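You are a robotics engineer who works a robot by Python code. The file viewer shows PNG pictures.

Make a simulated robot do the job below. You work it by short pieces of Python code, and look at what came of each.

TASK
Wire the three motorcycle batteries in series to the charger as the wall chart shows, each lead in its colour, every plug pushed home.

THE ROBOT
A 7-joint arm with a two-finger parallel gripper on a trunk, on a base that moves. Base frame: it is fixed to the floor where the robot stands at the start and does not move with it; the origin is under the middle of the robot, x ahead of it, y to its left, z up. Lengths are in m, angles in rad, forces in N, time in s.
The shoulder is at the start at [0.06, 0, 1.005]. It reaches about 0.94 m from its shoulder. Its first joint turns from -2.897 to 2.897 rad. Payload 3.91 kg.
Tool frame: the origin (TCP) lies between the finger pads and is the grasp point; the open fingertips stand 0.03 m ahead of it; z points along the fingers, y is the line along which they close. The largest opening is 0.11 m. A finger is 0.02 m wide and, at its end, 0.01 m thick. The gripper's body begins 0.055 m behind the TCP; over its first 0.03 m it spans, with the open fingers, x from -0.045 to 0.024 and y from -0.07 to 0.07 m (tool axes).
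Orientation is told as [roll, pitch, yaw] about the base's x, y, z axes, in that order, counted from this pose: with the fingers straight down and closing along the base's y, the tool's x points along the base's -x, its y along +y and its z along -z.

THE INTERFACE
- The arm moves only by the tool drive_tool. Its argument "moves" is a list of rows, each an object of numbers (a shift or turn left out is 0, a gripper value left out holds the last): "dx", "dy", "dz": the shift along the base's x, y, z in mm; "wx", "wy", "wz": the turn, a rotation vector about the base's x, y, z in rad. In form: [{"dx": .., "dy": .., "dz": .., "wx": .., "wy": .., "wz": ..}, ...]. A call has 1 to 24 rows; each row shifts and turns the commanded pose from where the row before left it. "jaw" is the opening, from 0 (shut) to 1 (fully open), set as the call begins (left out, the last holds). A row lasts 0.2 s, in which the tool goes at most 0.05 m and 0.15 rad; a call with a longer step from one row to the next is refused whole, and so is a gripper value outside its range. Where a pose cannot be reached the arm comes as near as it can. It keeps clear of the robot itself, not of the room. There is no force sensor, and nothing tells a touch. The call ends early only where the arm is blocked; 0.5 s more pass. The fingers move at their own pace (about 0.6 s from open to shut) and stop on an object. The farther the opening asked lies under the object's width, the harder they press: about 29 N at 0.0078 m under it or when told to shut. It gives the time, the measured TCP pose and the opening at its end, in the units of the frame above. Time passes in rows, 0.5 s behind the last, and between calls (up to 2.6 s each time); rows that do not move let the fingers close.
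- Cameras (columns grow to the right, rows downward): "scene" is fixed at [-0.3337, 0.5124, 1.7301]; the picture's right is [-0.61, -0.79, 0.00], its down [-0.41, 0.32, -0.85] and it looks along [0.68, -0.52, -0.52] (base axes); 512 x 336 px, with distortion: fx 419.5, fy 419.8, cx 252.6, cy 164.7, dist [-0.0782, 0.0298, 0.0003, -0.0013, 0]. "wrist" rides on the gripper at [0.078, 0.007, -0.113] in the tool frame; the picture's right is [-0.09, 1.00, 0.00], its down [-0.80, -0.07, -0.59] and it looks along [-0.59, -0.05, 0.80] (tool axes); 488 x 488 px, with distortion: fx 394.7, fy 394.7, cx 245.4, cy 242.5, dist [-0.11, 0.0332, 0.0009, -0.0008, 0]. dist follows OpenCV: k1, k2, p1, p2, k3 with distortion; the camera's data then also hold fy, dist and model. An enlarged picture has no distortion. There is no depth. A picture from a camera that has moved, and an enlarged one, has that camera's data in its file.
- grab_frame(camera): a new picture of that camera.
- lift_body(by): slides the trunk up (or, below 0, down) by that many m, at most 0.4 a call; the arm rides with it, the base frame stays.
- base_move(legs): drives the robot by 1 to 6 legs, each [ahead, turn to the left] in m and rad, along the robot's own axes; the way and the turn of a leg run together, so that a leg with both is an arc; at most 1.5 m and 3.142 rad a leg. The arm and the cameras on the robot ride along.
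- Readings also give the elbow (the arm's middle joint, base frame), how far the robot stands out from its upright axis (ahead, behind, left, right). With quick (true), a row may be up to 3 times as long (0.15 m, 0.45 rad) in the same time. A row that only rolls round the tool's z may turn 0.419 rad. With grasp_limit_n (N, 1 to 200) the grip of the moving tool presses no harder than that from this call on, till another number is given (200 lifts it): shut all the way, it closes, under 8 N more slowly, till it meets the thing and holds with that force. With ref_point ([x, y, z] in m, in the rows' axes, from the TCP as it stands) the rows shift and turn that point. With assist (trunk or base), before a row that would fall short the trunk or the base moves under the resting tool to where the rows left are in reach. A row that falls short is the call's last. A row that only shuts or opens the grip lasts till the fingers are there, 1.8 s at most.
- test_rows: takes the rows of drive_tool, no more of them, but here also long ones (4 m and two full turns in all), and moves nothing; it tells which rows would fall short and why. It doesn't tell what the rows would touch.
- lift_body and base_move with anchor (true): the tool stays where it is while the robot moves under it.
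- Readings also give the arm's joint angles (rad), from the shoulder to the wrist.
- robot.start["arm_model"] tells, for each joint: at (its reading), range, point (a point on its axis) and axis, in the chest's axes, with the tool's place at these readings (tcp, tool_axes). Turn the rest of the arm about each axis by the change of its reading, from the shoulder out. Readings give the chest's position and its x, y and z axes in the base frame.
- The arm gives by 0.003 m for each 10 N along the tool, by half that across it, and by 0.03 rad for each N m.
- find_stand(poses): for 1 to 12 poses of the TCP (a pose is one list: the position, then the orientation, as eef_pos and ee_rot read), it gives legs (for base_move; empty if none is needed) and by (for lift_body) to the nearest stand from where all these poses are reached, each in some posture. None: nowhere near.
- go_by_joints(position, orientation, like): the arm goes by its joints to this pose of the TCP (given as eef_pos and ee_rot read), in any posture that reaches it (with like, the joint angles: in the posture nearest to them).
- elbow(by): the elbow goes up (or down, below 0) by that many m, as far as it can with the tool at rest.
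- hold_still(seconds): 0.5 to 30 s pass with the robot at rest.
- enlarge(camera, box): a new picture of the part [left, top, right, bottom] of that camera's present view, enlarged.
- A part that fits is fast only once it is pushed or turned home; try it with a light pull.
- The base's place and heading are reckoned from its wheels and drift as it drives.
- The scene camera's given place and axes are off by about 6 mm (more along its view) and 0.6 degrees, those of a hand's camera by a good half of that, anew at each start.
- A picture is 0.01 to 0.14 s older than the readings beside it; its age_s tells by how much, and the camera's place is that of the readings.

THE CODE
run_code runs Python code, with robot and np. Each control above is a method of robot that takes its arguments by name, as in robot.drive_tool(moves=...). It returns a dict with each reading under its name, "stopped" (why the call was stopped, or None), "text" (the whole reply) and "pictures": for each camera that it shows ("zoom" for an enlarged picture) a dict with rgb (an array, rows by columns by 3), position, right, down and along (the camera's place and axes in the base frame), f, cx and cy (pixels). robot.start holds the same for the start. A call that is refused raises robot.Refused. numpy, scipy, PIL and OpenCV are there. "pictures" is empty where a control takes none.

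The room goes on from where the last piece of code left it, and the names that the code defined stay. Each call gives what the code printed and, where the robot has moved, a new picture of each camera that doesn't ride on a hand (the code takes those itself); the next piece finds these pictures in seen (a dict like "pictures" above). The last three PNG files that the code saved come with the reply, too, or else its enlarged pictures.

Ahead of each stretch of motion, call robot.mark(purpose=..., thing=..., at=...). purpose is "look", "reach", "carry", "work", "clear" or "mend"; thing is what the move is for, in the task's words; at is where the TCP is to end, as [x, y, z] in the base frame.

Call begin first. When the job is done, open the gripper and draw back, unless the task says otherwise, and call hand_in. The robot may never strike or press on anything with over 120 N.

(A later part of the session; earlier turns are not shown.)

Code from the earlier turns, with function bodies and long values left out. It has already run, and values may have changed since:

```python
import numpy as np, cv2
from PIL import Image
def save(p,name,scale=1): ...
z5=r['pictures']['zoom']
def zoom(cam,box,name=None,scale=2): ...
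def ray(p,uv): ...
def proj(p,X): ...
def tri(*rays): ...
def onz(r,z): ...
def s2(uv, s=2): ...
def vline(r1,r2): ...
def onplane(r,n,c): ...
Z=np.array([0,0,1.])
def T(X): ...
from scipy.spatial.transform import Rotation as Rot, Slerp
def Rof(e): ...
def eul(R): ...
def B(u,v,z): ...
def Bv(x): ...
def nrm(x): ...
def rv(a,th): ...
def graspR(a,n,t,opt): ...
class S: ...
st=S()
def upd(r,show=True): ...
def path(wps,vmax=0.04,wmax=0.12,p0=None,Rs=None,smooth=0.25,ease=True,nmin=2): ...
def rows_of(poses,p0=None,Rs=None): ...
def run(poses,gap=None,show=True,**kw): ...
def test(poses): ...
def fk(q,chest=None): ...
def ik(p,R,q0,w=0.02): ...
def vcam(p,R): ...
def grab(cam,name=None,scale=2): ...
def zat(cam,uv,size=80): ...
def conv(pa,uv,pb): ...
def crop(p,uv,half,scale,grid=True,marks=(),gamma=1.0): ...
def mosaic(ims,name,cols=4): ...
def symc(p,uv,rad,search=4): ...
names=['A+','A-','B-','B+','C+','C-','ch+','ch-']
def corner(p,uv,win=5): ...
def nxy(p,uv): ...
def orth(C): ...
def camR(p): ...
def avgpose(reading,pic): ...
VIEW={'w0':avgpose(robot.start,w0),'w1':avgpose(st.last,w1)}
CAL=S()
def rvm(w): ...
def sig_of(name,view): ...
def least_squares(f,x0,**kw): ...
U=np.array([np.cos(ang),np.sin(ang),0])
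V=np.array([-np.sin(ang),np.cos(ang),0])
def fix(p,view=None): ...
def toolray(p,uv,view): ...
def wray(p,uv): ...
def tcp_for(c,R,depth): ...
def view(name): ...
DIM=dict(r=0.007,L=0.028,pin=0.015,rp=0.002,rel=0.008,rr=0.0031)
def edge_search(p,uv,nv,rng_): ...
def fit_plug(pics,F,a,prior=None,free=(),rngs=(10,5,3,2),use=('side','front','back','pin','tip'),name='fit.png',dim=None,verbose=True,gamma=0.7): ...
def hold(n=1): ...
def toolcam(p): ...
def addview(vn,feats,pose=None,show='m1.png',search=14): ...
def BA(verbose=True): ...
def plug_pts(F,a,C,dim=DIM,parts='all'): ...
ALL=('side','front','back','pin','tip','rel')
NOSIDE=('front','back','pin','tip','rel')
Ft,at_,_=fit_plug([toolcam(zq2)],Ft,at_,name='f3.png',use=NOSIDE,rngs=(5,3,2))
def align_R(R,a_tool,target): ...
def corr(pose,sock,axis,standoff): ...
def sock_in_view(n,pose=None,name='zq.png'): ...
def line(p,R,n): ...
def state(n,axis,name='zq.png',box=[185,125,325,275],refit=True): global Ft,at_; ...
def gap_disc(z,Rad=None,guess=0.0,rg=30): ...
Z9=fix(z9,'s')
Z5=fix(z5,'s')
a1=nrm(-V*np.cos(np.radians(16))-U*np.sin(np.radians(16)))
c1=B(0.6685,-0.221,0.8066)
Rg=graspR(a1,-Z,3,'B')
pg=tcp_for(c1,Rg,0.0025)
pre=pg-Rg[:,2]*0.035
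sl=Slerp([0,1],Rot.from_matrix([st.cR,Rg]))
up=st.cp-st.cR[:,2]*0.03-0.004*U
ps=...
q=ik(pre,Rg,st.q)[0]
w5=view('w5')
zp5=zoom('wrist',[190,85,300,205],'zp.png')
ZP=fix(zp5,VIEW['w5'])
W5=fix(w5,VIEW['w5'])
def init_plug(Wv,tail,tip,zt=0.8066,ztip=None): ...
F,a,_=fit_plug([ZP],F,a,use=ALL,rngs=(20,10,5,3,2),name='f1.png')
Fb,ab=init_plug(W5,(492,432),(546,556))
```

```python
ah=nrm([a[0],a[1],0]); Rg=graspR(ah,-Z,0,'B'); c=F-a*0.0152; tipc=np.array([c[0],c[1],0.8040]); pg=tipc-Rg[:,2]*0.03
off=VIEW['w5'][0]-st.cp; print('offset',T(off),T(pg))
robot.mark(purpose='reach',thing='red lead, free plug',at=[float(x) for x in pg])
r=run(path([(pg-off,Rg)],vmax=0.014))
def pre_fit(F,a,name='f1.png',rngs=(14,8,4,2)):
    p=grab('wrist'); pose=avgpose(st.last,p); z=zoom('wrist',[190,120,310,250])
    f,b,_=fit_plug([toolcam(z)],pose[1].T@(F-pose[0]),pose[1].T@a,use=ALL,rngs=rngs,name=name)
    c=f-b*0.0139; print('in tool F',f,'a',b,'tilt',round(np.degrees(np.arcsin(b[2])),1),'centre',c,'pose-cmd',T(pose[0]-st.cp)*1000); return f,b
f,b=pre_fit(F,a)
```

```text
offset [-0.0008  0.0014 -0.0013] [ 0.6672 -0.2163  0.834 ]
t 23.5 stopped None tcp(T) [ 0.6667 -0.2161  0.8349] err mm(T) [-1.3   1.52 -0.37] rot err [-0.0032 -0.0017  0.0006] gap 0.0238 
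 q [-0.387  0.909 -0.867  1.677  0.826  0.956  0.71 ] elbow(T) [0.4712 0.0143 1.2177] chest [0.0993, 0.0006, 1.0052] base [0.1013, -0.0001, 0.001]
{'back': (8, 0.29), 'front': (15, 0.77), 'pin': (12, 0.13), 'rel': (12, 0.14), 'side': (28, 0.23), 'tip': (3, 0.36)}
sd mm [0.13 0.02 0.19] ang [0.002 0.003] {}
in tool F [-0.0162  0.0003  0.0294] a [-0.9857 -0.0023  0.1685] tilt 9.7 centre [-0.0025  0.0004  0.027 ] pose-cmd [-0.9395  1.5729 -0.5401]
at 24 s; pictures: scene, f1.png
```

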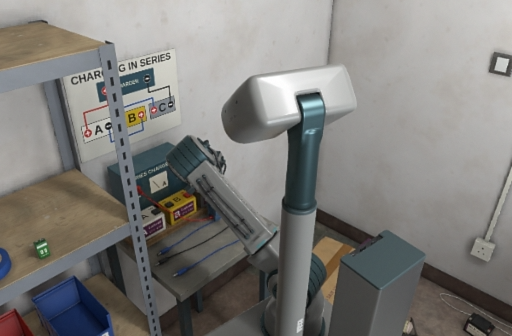

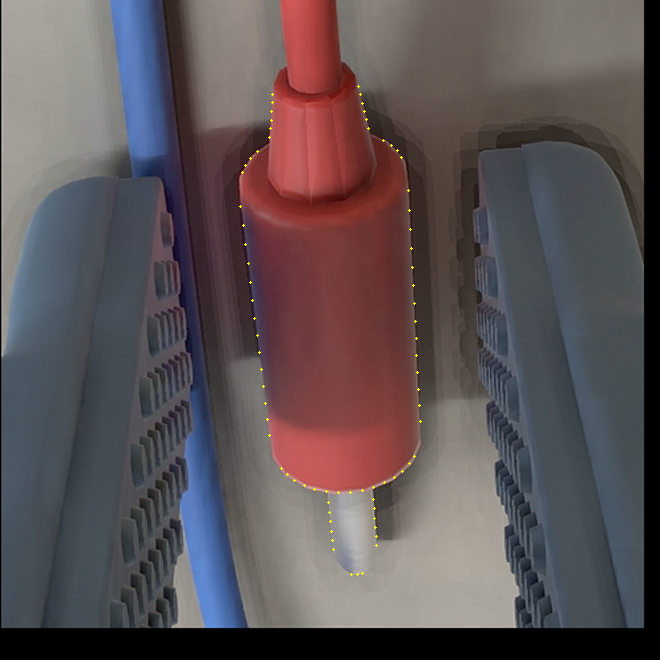

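```python
# collision model (table frame boxes)
BOX={'table':(0.472,0.95,-0.345,0.09,0.76,0.80),'tray':(0.710,0.81,-0.332,0.075,0.8,0.821),'batt':(0.7212,0.792,-0.320,0.063,0.8,0.8853),
'charger':(0.837,0.95,-0.244,0.011,0.8,0.9975),'post':(0.586,0.63,0.104,0.15,0,1.52),'shelf':(0.586,0.95,0.104,0.9,0.99,1.035),'shelf2':(0.586,0.95,0.104,0.9,1.46,1.52),'wall':(0.96,1.2,-2,2,0,3)}
for n in names[:6]:
    u,v,z=T(CAL.X[n]); BOX['t'+n]=(u-0.0125,u+0.0125,v-0.0125,v+0.0125,0.88,z)
def boxpts(x0,x1,y0,y1,z0,z1,stp=0.006):
    g=[np.linspace(a,b,max(2,int(np.ceil((b-a)/stp))+1)) for a,b in ((x0,x1),(y0,y1),(z0,z1))]
    return np.array(np.meshgrid(*g)).reshape(3,-1).T
def handpts(gap):
    h=gap/2; out={}
    out['finger']=np.vstack([boxpts(-.01,.01,h,h+.0095,0.003,.03,.004),boxpts(-.01,.01,h,h+.0155,-.056,.003,.005)]); out['finger']=np.vstack([out['finger'],out['finger']*[1,-1,1]])
    out['housing']=np.vstack([boxpts(-.024,.024,-.057,.057,-.103,-.0555),boxpts(-.045,-.02,-.025,.025,-.125,-.06)])
    out['cam']=np.vstack([boxpts(.064,.1,-.012,.021,-.145,-.102),boxpts(.03,.07,-.006,.014,-.135,-.118)])
    th=np.linspace(0,2*np.pi,20); out['wrist']=np.vstack([np.stack([r*np.cos(th),r*np.sin(th),0*th+z],1) for z,r in ((-.11,.035),(-.13,.042),(-.15,.05),(-.18,.05),(-.205,.052),(-.235,.045),(-.25,.02))])
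    return out
def sdist(X,b):
    lo=np.array(b[::2]);hi=np.array(b[1::2]); d=np.maximum(lo-X,X-hi); return np.linalg.norm(np.maximum(d,0),axis=1)+np.minimum(d.max(1),0)
def check(poses,gap,plug=None,thr=0.015,q0=None,arm=True):
    H=handpts(gap)
    if plug is not None:
        F_,a_=plug; e=nrm(np.cross(a_,[0,1,0])); H['plug']=np.array([F_+a_*s+r*(np.cos(t)*e+np.sin(t)*np.array([0,1,0])) for s,r in ((0.0155,.002),(0,.0065),(-.028,.0065),(-.036,.003)) for t in np.linspace(0,6.28,9)])
    best={}; q=st.q if q0 is None else q0; qs=[]
    for i,(p,R) in enumerate(poses):
        G={k:T(p+X@R.T) for k,X in H.items()}; rad={}
        if arm:
            q,e=ik(p,R,q); qs.append(np.r_[q,e]); J=fk(q)[2]; G['fore']=T(np.linspace(J[3],J[5],12)); rad['fore']=0.055; G['elbow']=T(np.linspace(J[1],J[3],10)); rad['elbow']=0.075
        for k,X in G.items():
            for bn,b in BOX.items():
                d=sdist(X,b).min()-rad.get(k,0)
                if d<best.get((k,bn),(9,))[0]: best[(k,bn)]=(d,i)
    print(len(poses),'rows; near:',{k[0]+'/'+k[1]:(round(float(v[0])*1000,1),v[1]) for k,v in sorted(best.items(),key=lambda x:x[1][0]) if v[0]<thr})
    if arm: qs=np.array(qs); print(' q end',np.round(qs[-1],2),'max step',np.round(np.abs(np.diff(qs[:,:7],axis=0)).max(0),2) if len(qs)>1 else '','max err',round(qs[:,7].max(),3)); return qs[-1,:7]
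def hand_fit(F,a,name='f3.png',rngs=(8,5,3,2),use=NOSIDE):
    global Ft,at_
    z=zoom('wrist',[190,120,310,250])
    Ft,at_,_=fit_plug([toolcam(z)],F,a,name=name,use=use,rngs=rngs,prior=lambda F,a:[(F[1]-0.0001)/0.0005,a[1]/0.01]); print('Ft',Ft,'a',at_,'tilt',round(np.degrees(np.arcsin(at_[2])),1),'tip',Ft+at_*DIM['pin'])
robot.mark(purpose='reach',thing='red lead, free plug',at=[float(x) for x in pg])
r=run(hold(1),gap=0)
def insR(psi):
    n=U*np.cos(np.radians(psi))+V*np.sin(np.radians(psi)); t=np.degrees(np.arcsin(at_[2])); return align_R(graspR(-Z,n,t,'B' if at_[0]<0 else 'A'),at_,-Z)
def at_tip(X,R): return X-R@(Ft+at_*DIM['pin'])
hand_fit(f*[1,0,1],b*[1,0,1])
Ri=insR(45); hov=at_tip(CAL.X['A+']+0.010*Z,Ri); sl=Slerp([0,1],Rot.from_matrix([st.cR,Ri]))
def atc(c,R): return (c-R@(Ft-at_*0.014),R)
ps=path([(st.cp+0.04*Z,st.cR),atc(B(0.662,-0.15,0.905),sl(0.4).as_matrix()),atc(B(0.68,-0.03,0.94),sl(0.85).as_matrix()),atc(B(0.725,0.035,0.942),Ri),(hov,Ri)],vmax=0.03,wmax=0.12)
check(ps,0.012,(Ft,at_)); test(ps)
```

```text
t 24.1 stopped None tcp(T) [ 0.6668 -0.2161  0.8348] err mm(T) [-1.2   1.5  -0.47] rot err [-0.0032 -0.0017  0.0006] gap 0.0119 
 q [-0.387  0.911 -0.866  1.677  0.826  0.956  0.71 ] elbow(T) [0.4712 0.0143 1.2177] chest [0.0994, 0.0006, 1.0052] base [0.1013, -0.0001, 0.001]
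{'back': (8, 0.26), 'front': (15, 0.25), 'pin': (12, 0.0), 'rel': (12, 0.01), 'tip': (3, 0.26)}
sd mm [0.18 0.02 0.26] ang [0.003 0.004] {}
Ft [-0.0158  0.      0.0284] a [-0.983  -0.0021  0.1835] tilt 10.6 tip [-0.031  -0.      0.0312]
18 rows; near: {'plug/tA+': (10.0, 17), 'plug/table': (11.8, 0), 'housing/tC+': (12.0, 0)}
 q end [-0.27  0.7  -0.37  2.07  2.12  1.36  0.48  0.  ] max step [0.03 0.05 0.05 0.05 0.12 0.04 0.03] max err 0.0
every row is in reach
at 24 s; pictures: scene, f3.png
```

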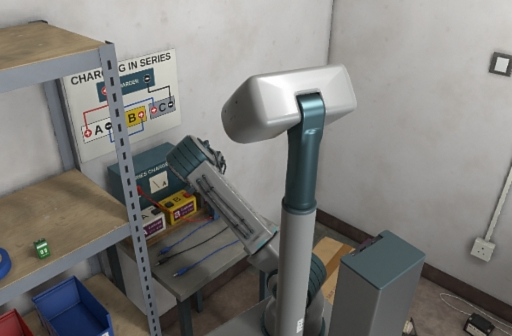

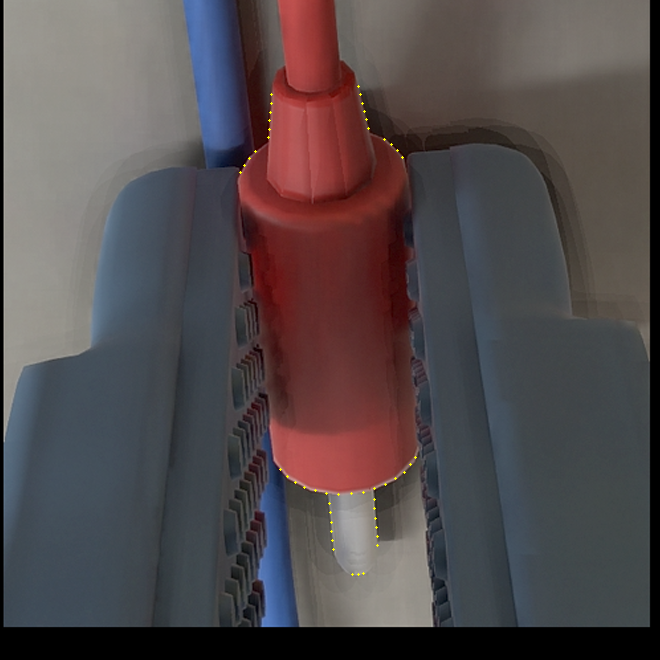

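```python
robot.mark(purpose='carry',thing='red lead, plug for battery A +',at=[float(x) for x in hov])
r=run(path([(st.cp+0.035*Z,st.cR)],vmax=0.02))
wa=grab('wrist','wa.png')
```

```text
t 25.2 stopped None tcp(T) [ 0.6656 -0.2179  0.8693] err mm(T) [-2.4  -0.22 -0.97] rot err [-0.0034 -0.0037  0.0006] gap 0.0119 
 q [-0.405  0.857 -0.902  1.665  0.775  1.011  0.74 ] elbow(T) [0.459  0.0158 1.2353] chest [0.0994, 0.0006, 1.0052] base [0.1013, -0.0001, 0.001]
at 25 s; pictures: scene, wa.png
```

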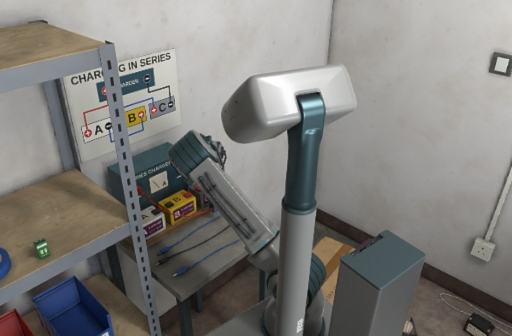

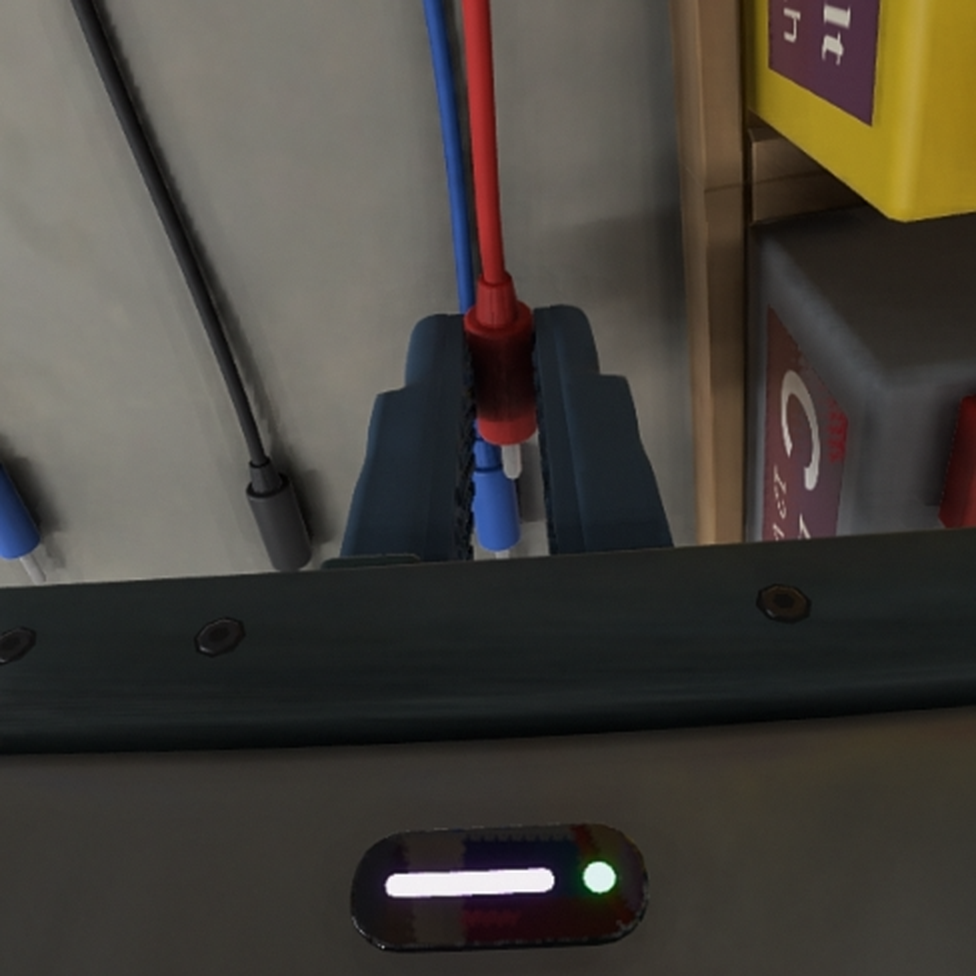

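```python
ps=path([atc(B(0.662,-0.15,0.905),sl(0.4).as_matrix()),atc(B(0.68,-0.03,0.94),sl(0.85).as_matrix()),atc(B(0.70,0.0,0.943),sl(0.95).as_matrix())],vmax=0.03,wmax=0.12)
check(ps,0.012,(Ft,at_))
r=run(ps)
wa=grab('wrist','wa.png'); z8=zoom('scene',[100,140,270,280],'z8.png')
```

```text
14 rows; near: {}
 q end [-0.21  0.61 -0.45  2.16  1.94  1.38  0.47  0.  ] max step [0.03 0.05 0.05 0.05 0.13 0.04 0.04] max err 0.0
t 28.4 stopped None tcp(T) [ 0.6816 -0.016   0.9506] err mm(T) [-1.45  1.6  -0.75] rot err [0.0001 0.0054 0.    ] gap 0.0119 
 q [-0.199  0.606 -0.435  2.166  1.946  1.377  0.463] elbow(T) [ 0.4016 -0.035   1.2993] chest [0.0995, 0.0009, 1.0051] base [0.1013, -0.0001, 0.001]
at 29 s; pictures: scene, wa.png, z8.png
```

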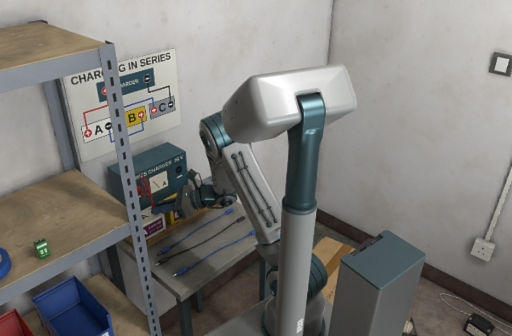

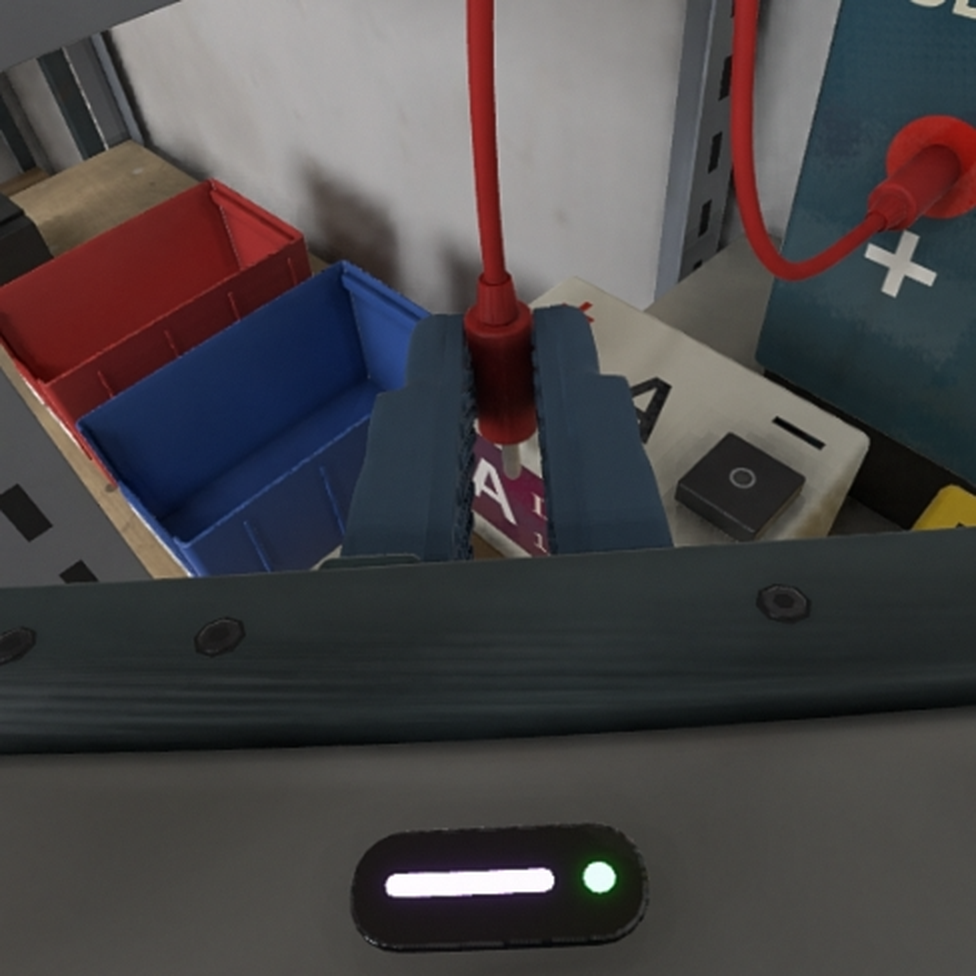

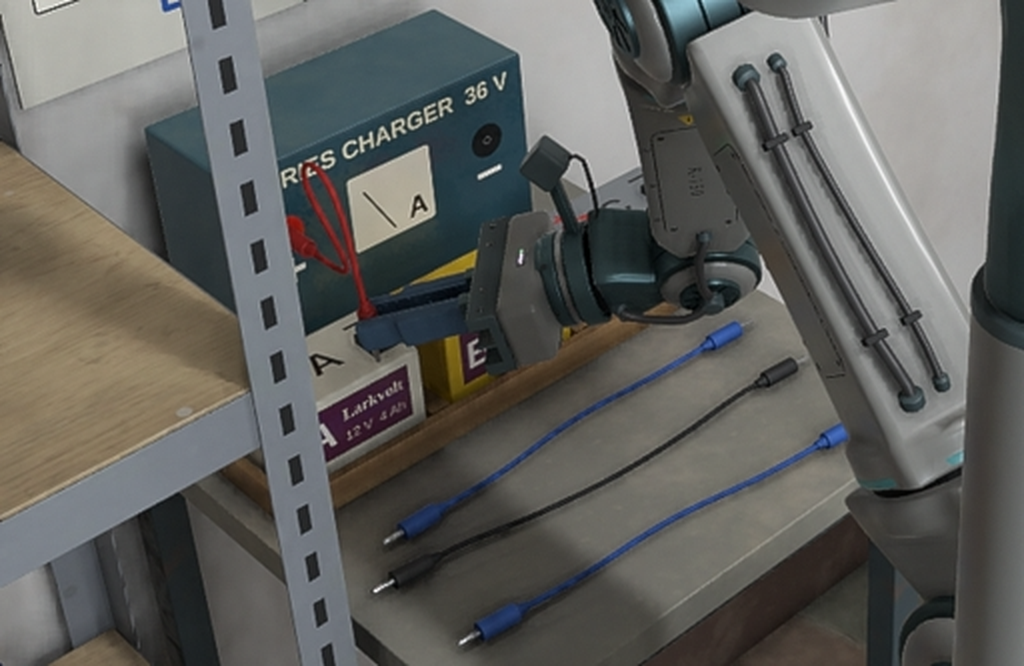

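```python
addview('w6',['A-'],search=25); sol=BA(1)
off=CAL.vv['w6'][0]-st.cp; print('off',T(off)*1000)
hand_fit(Ft,at_,name=None)
Ri=insR(45); hov=at_tip(CAL.X['A+']+0.009*Z,Ri)-off
ps=path([(hov+0.008*Z-0.008*nrm(U+V),Ri),(hov,Ri)],vmax=0.02,smooth=0.15); check(ps,0.012,(Ft,at_))
r=run(ps)
def aim(n,axis):
    hand_fit(Ft,at_,name='f3.png')
    pose,z,uv=sock_in_view(n)
    tip=pose[0]+pose[1]@(Ft+at_*DIM['pin']); print('tip-socket mm',T(tip-CAL.X[n])*1000,'axis',T(pose[1]@at_),'pose-cmd',T(pose[0]-st.cp)*1000)
    Zf=fix(z,pose); h=(CAL.X[n]-tip)@axis
    Image.fromarray(crop(z,uv-[0,60],170,2.6,False,np.vstack([proj(Zf,np.array([tip+axis*s for s in np.linspace(0,h,6)])),uv+[[-5,0],[5,0],[0,0]]]),0.8)).save('zq.png')
    return pose,tip
pose,tip=aim('A+',-Z); wa=grab('wrist','wa.png')
```

```text
A- [ -9.8 -12.1] 0.99
rms 0.35 max 1.9 wrist [-0.004  -0.0027  0.0006 -0.0008 -0.0093 -0.0028] odo [-0.      0.0003 -0.0003]
w6 [ 0.0001 -0.0003 -0.0001 -0.0002  0.     -0.0002]
big []
off [-1.451   0.5674 -1.1327]
{'back': (8, 0.38), 'front': (15, 0.75), 'pin': (12, 0.03), 'rel': (12, 0.07), 'tip': (3, 0.08)}
sd mm [0.18 0.02 0.27] ang [0.003 0.004] {}
Ft [-0.0166 -0.      0.0292] a [-0.9873 -0.0005  0.1589] tilt 9.1 tip [-0.0319 -0.      0.0317]
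5 rows; near: {'plug/tA+': (10.7, 4)}
 q end [-0.24  0.7  -0.34  2.07  2.13  1.37  0.46  0.  ] max step [0.01 0.02 0.03 0.03 0.06 0.   0.  ] max err 0.0
t 30.0 stopped None tcp(T) [0.7281 0.0286 0.939 ] err mm(T) [-1.09  1.11 -1.47] rot err [-0.0032 -0.0002 -0.006 ] gap 0.0119 
 q [-0.236  0.698 -0.33   2.075  2.135  1.363  0.449] elbow(T) [ 0.4254 -0.0171  1.2721] chest [0.0994, 0.0006, 1.0051] base [0.1013, -0.0001, 0.001]
{'back': (8, 0.37), 'front': (15, 1.02), 'pin': (12, 0.25), 'rel': (12, 0.03), 'tip': (3, 0.01)}
sd mm [0.18 0.02 0.27] ang [0.003 0.004] {}
Ft [-0.0165  0.      0.0291] a [-0.9868  0.0009  0.162 ] tilt 9.3 tip [-0.0318  0.0001  0.0316]
sym 0.99 shift mm [0.0869 0.216  0.1967]
tip-socket mm [0.6039 0.2803 9.0389] axis [ 0.0031 -0.0014 -1.    ] pose-cmd [-0.9566  1.1856 -1.1558]
at 30 s; pictures: scene, f3.png, zq.png, wa.png
```

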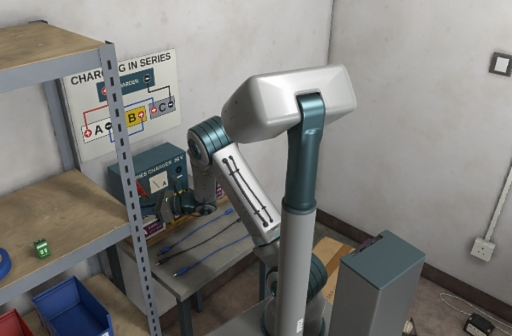

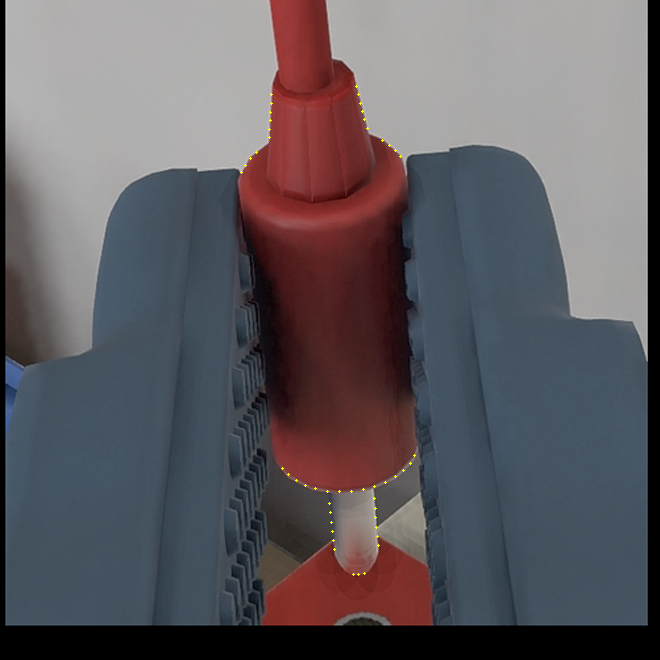

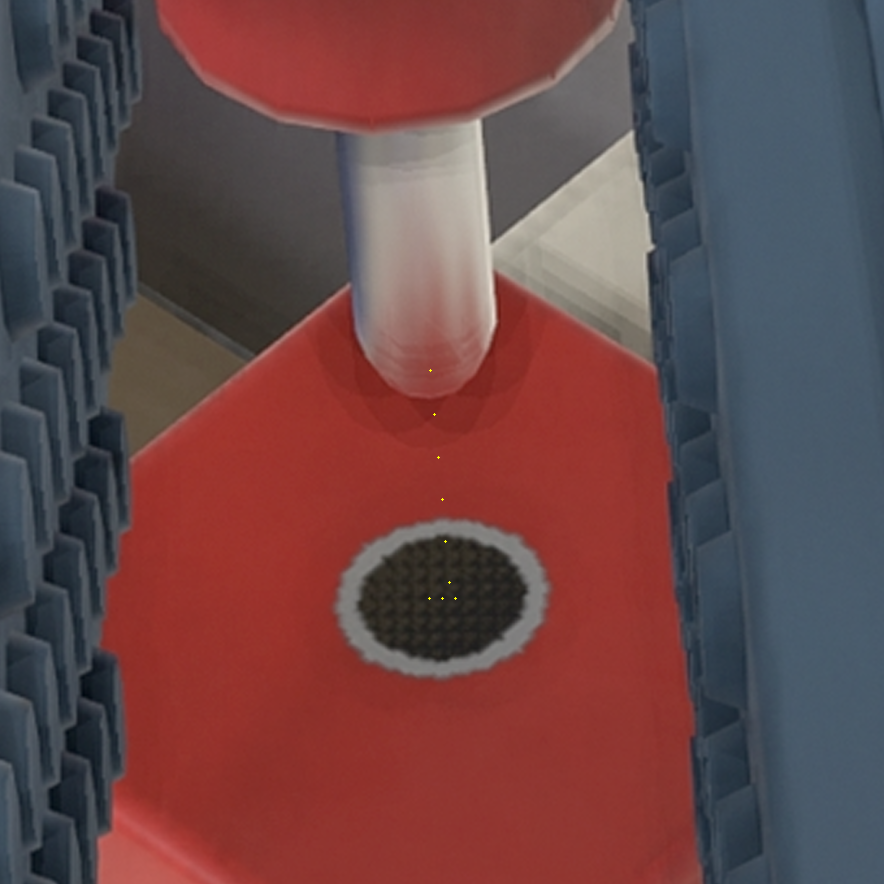

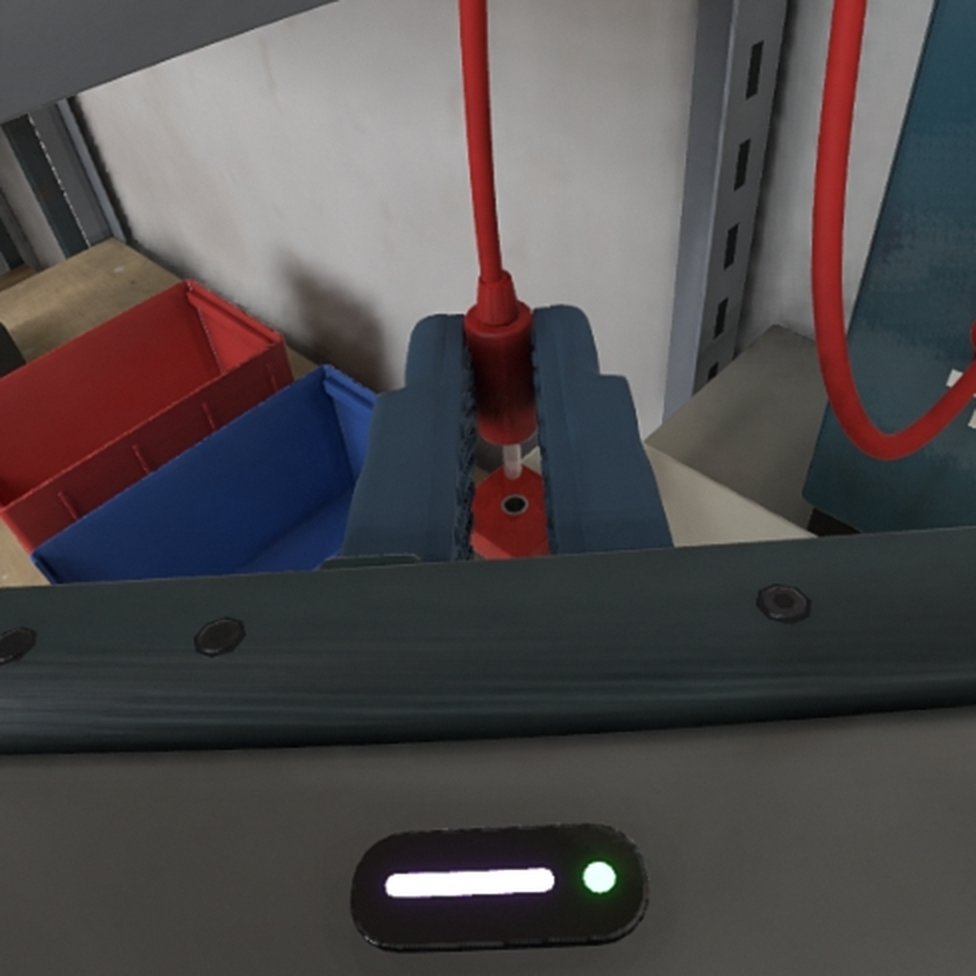

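```python
def push(n,axis,tip,over=0.006,k=1.0,thing=''):
    d=CAL.X[n]-tip; h=d@axis; lat=(d-h*axis)*k; R=st.cR
    p0=st.cp+lat+axis*(h-0.002); p1=st.cp+lat+axis*(h+DIM['pin']+over)
    robot.mark(purpose='work',thing=thing,at=[float(x) for x in p0+axis*(0.002+DIM['pin'])])
    st.free_off=None
    return run([(st.cp+lat+axis*(h-0.002)*0.5,R),(p0,R)]+[(p0+(p1-p0)*j/7,R) for j in range(1,8)])
off0=pose[0]-st.cp
r=push('A+',-Z,tip,k=0.85,thing='red lead, push the plug home in battery A +')
wA,zA=state('A+',-Z)
```

```text
t 32.1 stopped None tcp(T) [0.7291 0.0289 0.9128] err mm(T) [0.39 1.7  2.86] rot err [ 0.0046 -0.0123 -0.0057] gap 0.0119 
 q [-0.216  0.768 -0.307  2.063  2.164  1.407  0.393] elbow(T) [ 0.4467 -0.0224  1.2537] chest [0.0989, 0.0006, 1.0051] base [0.1013, -0.0001, 0.003]
slip mm [ 0.07 -0.02 -0.3 ] | face - socket mm [ 0.76  0.14 -1.42] pose-cmd [-0.28  1.26  2.91] rot [ 0.0064 -0.0128 -0.0062]
at 32 s; pictures: scene, zq.png
```

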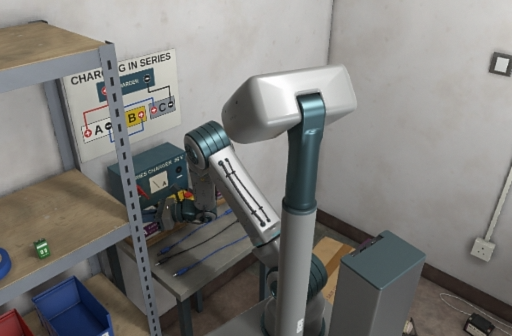

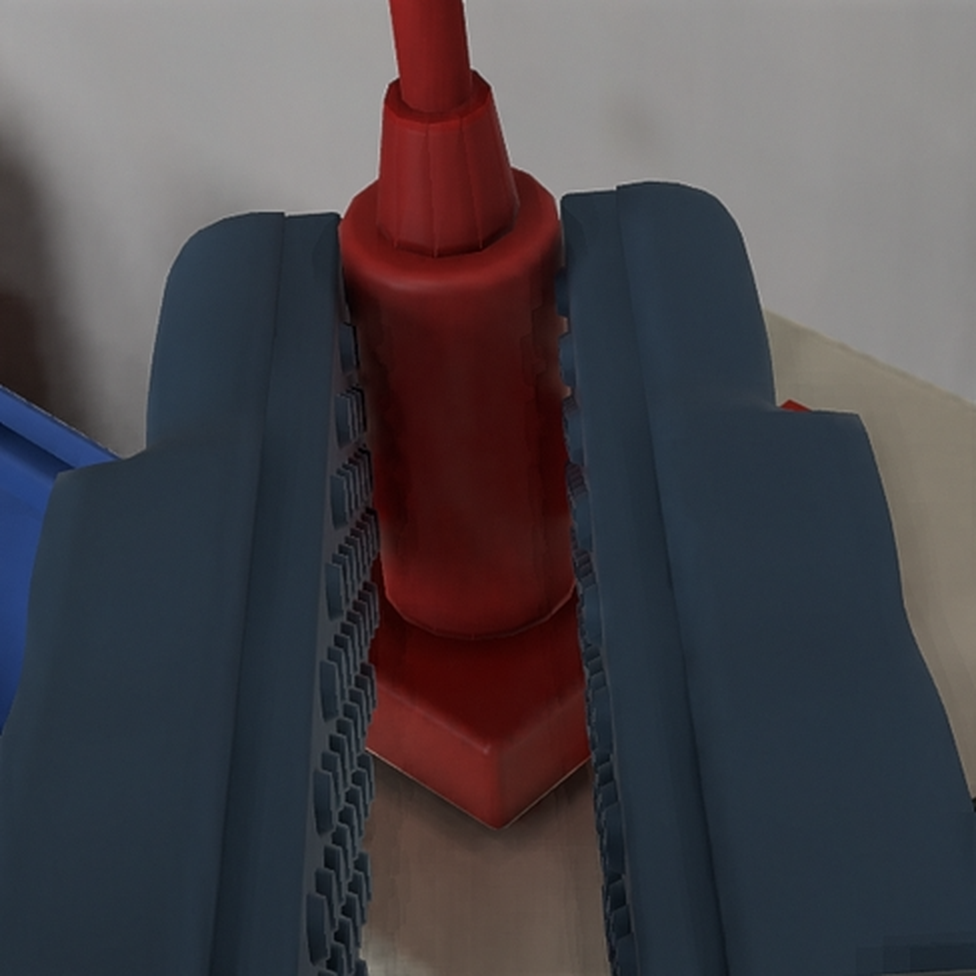

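```python
def shift_between(z1,z2,box):
    l,t,r_,b=box; g=lambda z:cv2.GaussianBlur(np.asarray(z['rgb']).astype(np.float32).sum(2),(0,0),1)
    a,b_=g(z1),g(z2); m=25; res=cv2.matchTemplate(b_[t-m:b+m,l-6:r_+6],a[t:b,l:r_],cv2.TM_CCOEFF_NORMED); j,i=np.unravel_index(res.argmax(),res.shape)
    dj=0
    if 0<j<res.shape[0]-1: y0,y1,y2=res[j-1:j+2,i]; dj=0.5*(y0-y2)/(y0-2*y1+y2)
    return round(float((j+dj-m)/5.9),2),i-6,round(float(res.max()),2)   # mm (approx.) the gap grew
r=run(line(st.cp-0.002*Z,st.cR,2))
wB,zB=state('A+',-Z); print('gap change',shift_between(zA,zB,(200,350,285,425)))
```

```text
t 32.5 stopped None tcp(T) [0.729  0.0289 0.9128] err mm(T) [0.27 1.62 4.86] rot err [ 0.0055 -0.0143 -0.0057] gap 0.0119 
 q [-0.216  0.77  -0.307  2.061  2.166  1.408  0.391] elbow(T) [ 0.4466 -0.0215  1.2528] chest [0.0987, -0.0006, 1.0063] base [0.1013, -0.0001, 0.003]
slip mm [ 0.06  0.02 -0.3 ] | face - socket mm [ 0.87 -0.38 -1.11] pose-cmd [-0.24  0.76  5.18] rot [ 0.0067 -0.0149 -0.0064]
gap change (-0.03, np.int64(0), 1.0)
at 33 s; pictures: scene, zq.png
```

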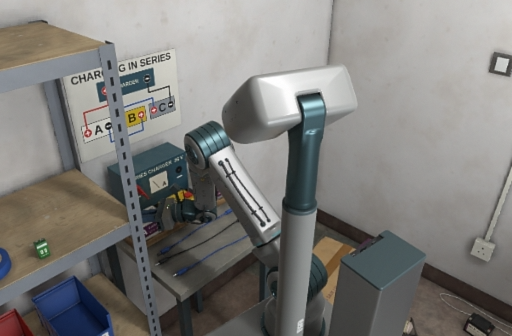

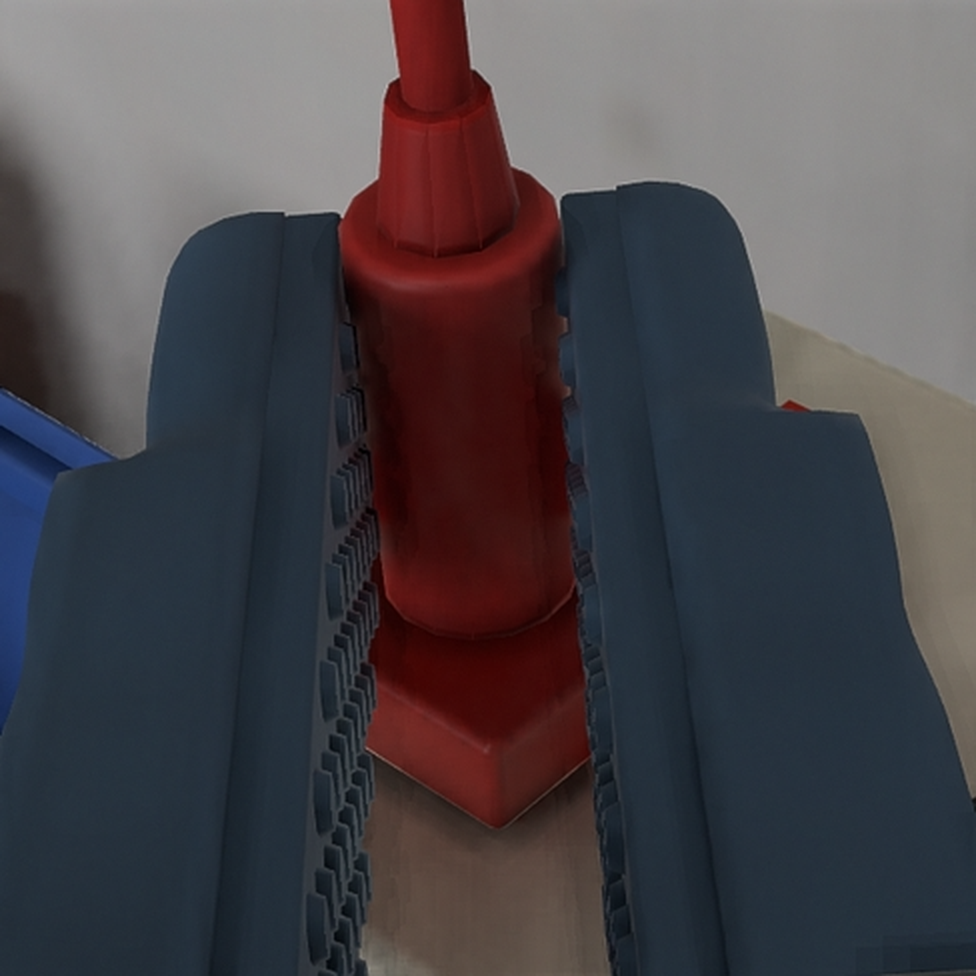

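```python
def pull(n,axis,off0,zref,box,thing,extra=0.0012):
    p=grab('wrist'); pose=avgpose(st.last,p); dev=-(pose[0]-st.cp-off0)@axis
    pn=st.cp-axis*(dev+extra); print('dev',round(dev*1000,2))
    robot.mark(purpose='work',thing=thing,at=[float(x) for x in pose[0]])
    run(line(pn,st.cR,3)); w,z=state(n,axis); print('gap change',shift_between(zref,z,box)); return z
zC=pull('A+',-Z,off0,zB,(200,350,285,425),'red lead, light pull on the plug in battery A +')
```

```text
dev 6.33
t 33.5 stopped None tcp(T) [0.7295 0.029  0.9132] err mm(T) [ 0.8   1.73 -2.27] rot err [ 0.0007  0.0009 -0.0033] gap 0.0119 
 q [-0.218  0.761 -0.309  2.063  2.154  1.391  0.407] elbow(T) [ 0.4449 -0.023   1.2561] chest [0.0986, 0.0012, 1.0059] base [0.1013, -0.0001, 0.003]
slip mm [ 0.07  0.   -0.35] | face - socket mm [ 0.65  0.01 -1.42] pose-cmd [-0.05  1.25 -2.28] rot [ 0.0008  0.0013 -0.0041]
gap change (0.26, np.int64(-1), 0.99)
at 34 s; pictures: scene, zq.png
```

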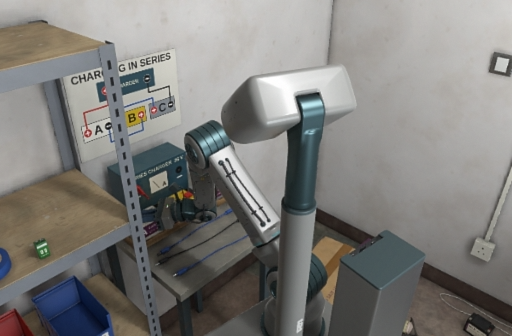

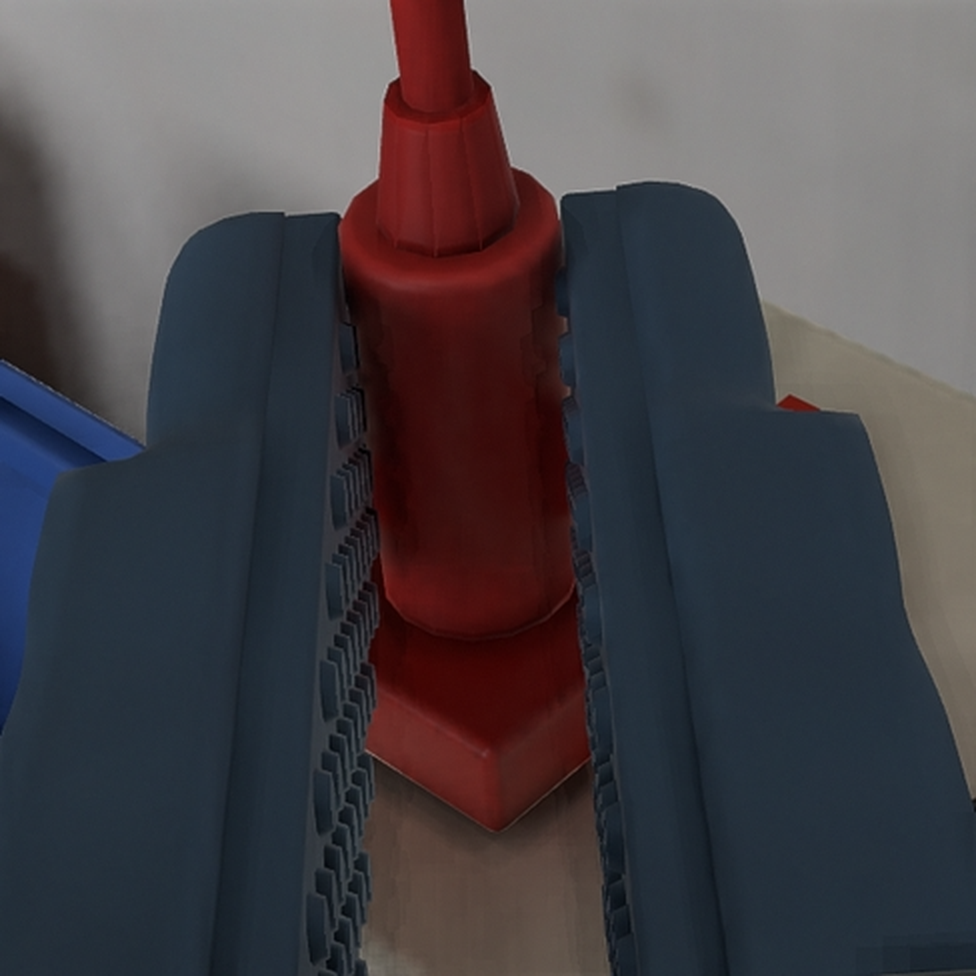

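```python
z9=zoom('scene',[190,195,274,250],'z9.png'); Z9=fix(z9,'s')
F0=B(0.6508,-0.2911,0.8066); a0=nrm(B(-0.0237,-1,0))
Z9['use']=('side','front','back','rel')
F,a,_=fit_plug([Z9],F0,a0,prior=lambda F,a:[(F[2]-0.8066)/1e-4,a[2]/0.002],rngs=(8,4,2),name='f1.png'); print(T(F),T(a))
def pick_pose(F,a,t,depth,n=-Z,back=0.0145,opt='B'):
    R=graspR(a,n,t,opt); return tcp_for(F-a*back,R,depth),R
pg,Rg=pick_pose(F,a,10,0.004); pre=pg-Rg[:,2]*0.035
sl=Slerp([0,1],Rot.from_matrix([st.cR,Rg])); out=st.cp-st.cR[:,2]*0.04
ps=path([(out,st.cR),(B(0.655,-0.15,0.925),sl(0.55).as_matrix()),(pre+0.015*Z+0.012*V,sl(0.95).as_matrix()),(pre,Rg)],vmax=0.04,wmax=0.14); check(ps,0.024); test(ps)
```

```text
{'back': (8, 2.27), 'front': (15, 0.6), 'rel': (12, 1.94), 'side': (28, 0.4)}
sd mm [0.25 0.19 0.1 ] ang [0.011 0.005] {}
[ 0.6531 -0.2889  0.8066] [-0.0253 -0.9997 -0.0004]
15 rows; near: {'finger/tA+': (11.3, 0), 'finger/tA-': (14.1, 2)}
 q end [-0.43  0.91 -0.99  1.69  0.75  0.9   0.64  0.  ] max step [0.03 0.05 0.07 0.04 0.14 0.06 0.04] max err 0.0
every row is in reach
at 34 s; pictures: scene, z9.png, f1.png
```

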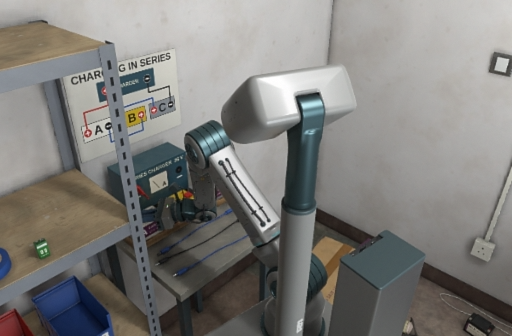

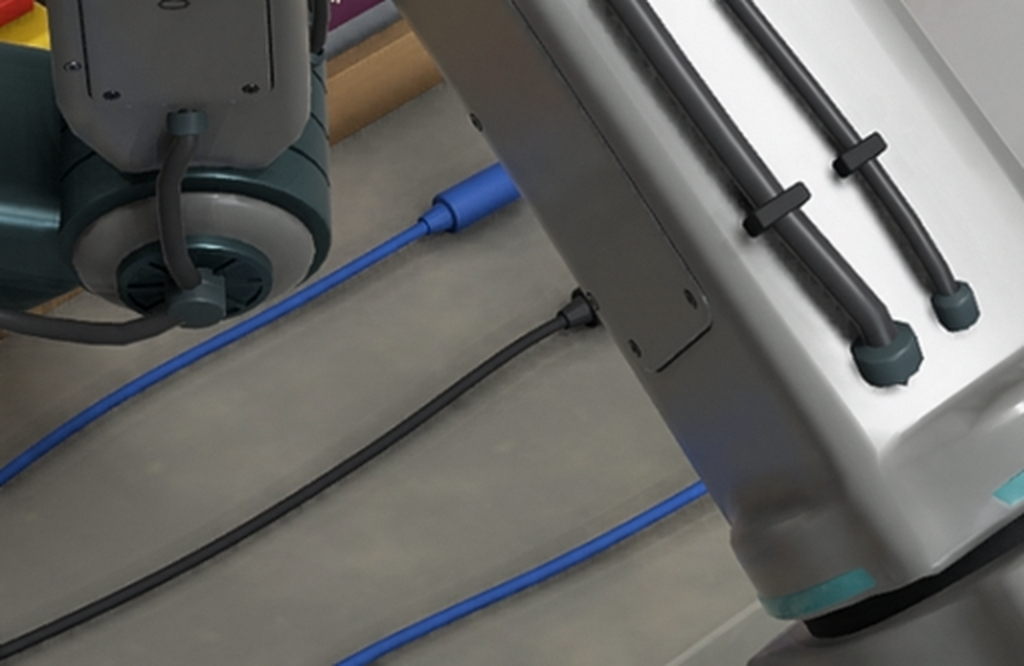

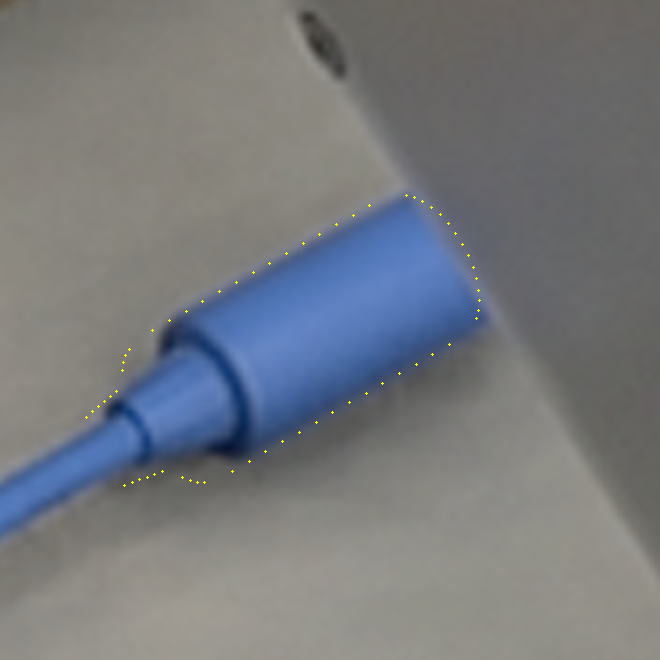

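```python
F=F+a*0.005
pg,Rg=pick_pose(F,a,10,0.004); pre=pg-Rg[:,2]*0.035
ps=path([(out,st.cR),(B(0.655,-0.15,0.925),sl(0.55).as_matrix()),(pre+0.015*Z+0.012*V,sl(0.95).as_matrix()),(pre,Rg)],vmax=0.04,wmax=0.14)
robot.mark(purpose='clear',thing='red lead, plug in battery A +',at=[float(x) for x in out])
r=run(hold(1),gap=0.024,show=False)
r=run(ps[:2],show=False) if False else None
robot.mark(purpose='reach',thing='first blue lead, right plug',at=[float(x) for x in pg])
r=run(ps)
def see_plug(F,a,vn,prior=None,size=120,rngs=(24,12,6,3,2),use=ALL):
    w=view(vn); Wv=fix(w,VIEW[vn]); g=proj(Wv,F-a*0.01)[0]; z=zat('wrist',g,size)
    F,a,_=fit_plug([fix(z,VIEW[vn])],F,a,prior=prior,rngs=rngs,use=use,name='f1.png'); print('F',T(F),'a',T(a),'off',T(VIEW[vn][0]-st.cp)*1000); return F,a,w
F,a,w7=see_plug(F,a,'w7'); z8=zoom('scene',[100,140,270,280],'z8.png')
```

```text
t 37.8 stopped None tcp(T) [ 0.6537 -0.2688  0.8636] err mm(T) [ 0.1   0.07 -3.08] rot err [-0.0019 -0.0029  0.0002] gap 0.0234 
 q [-0.417  0.901 -0.979  1.695  0.74   0.888  0.637] elbow(T) [0.4664 0.0198 1.2225] chest [0.099, 0.0002, 1.0048] base [0.1013, -0.0001, 0.001]
{'back': (8, 0.38), 'front': (15, 0.25), 'pin': (12, 0.13), 'rel': (12, 0.1), 'side': (28, 0.11), 'tip': (3, 0.04)}
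sd mm [0.02 0.16 0.21] ang [0.002 0.004] {}
F [ 0.6532 -0.293   0.8062] a [-0.057  -0.9984  0.005 ] off [-0.7945  0.5525 -2.1968]
at 38 s; pictures: scene, w7.png, f1.png, z8.png
```

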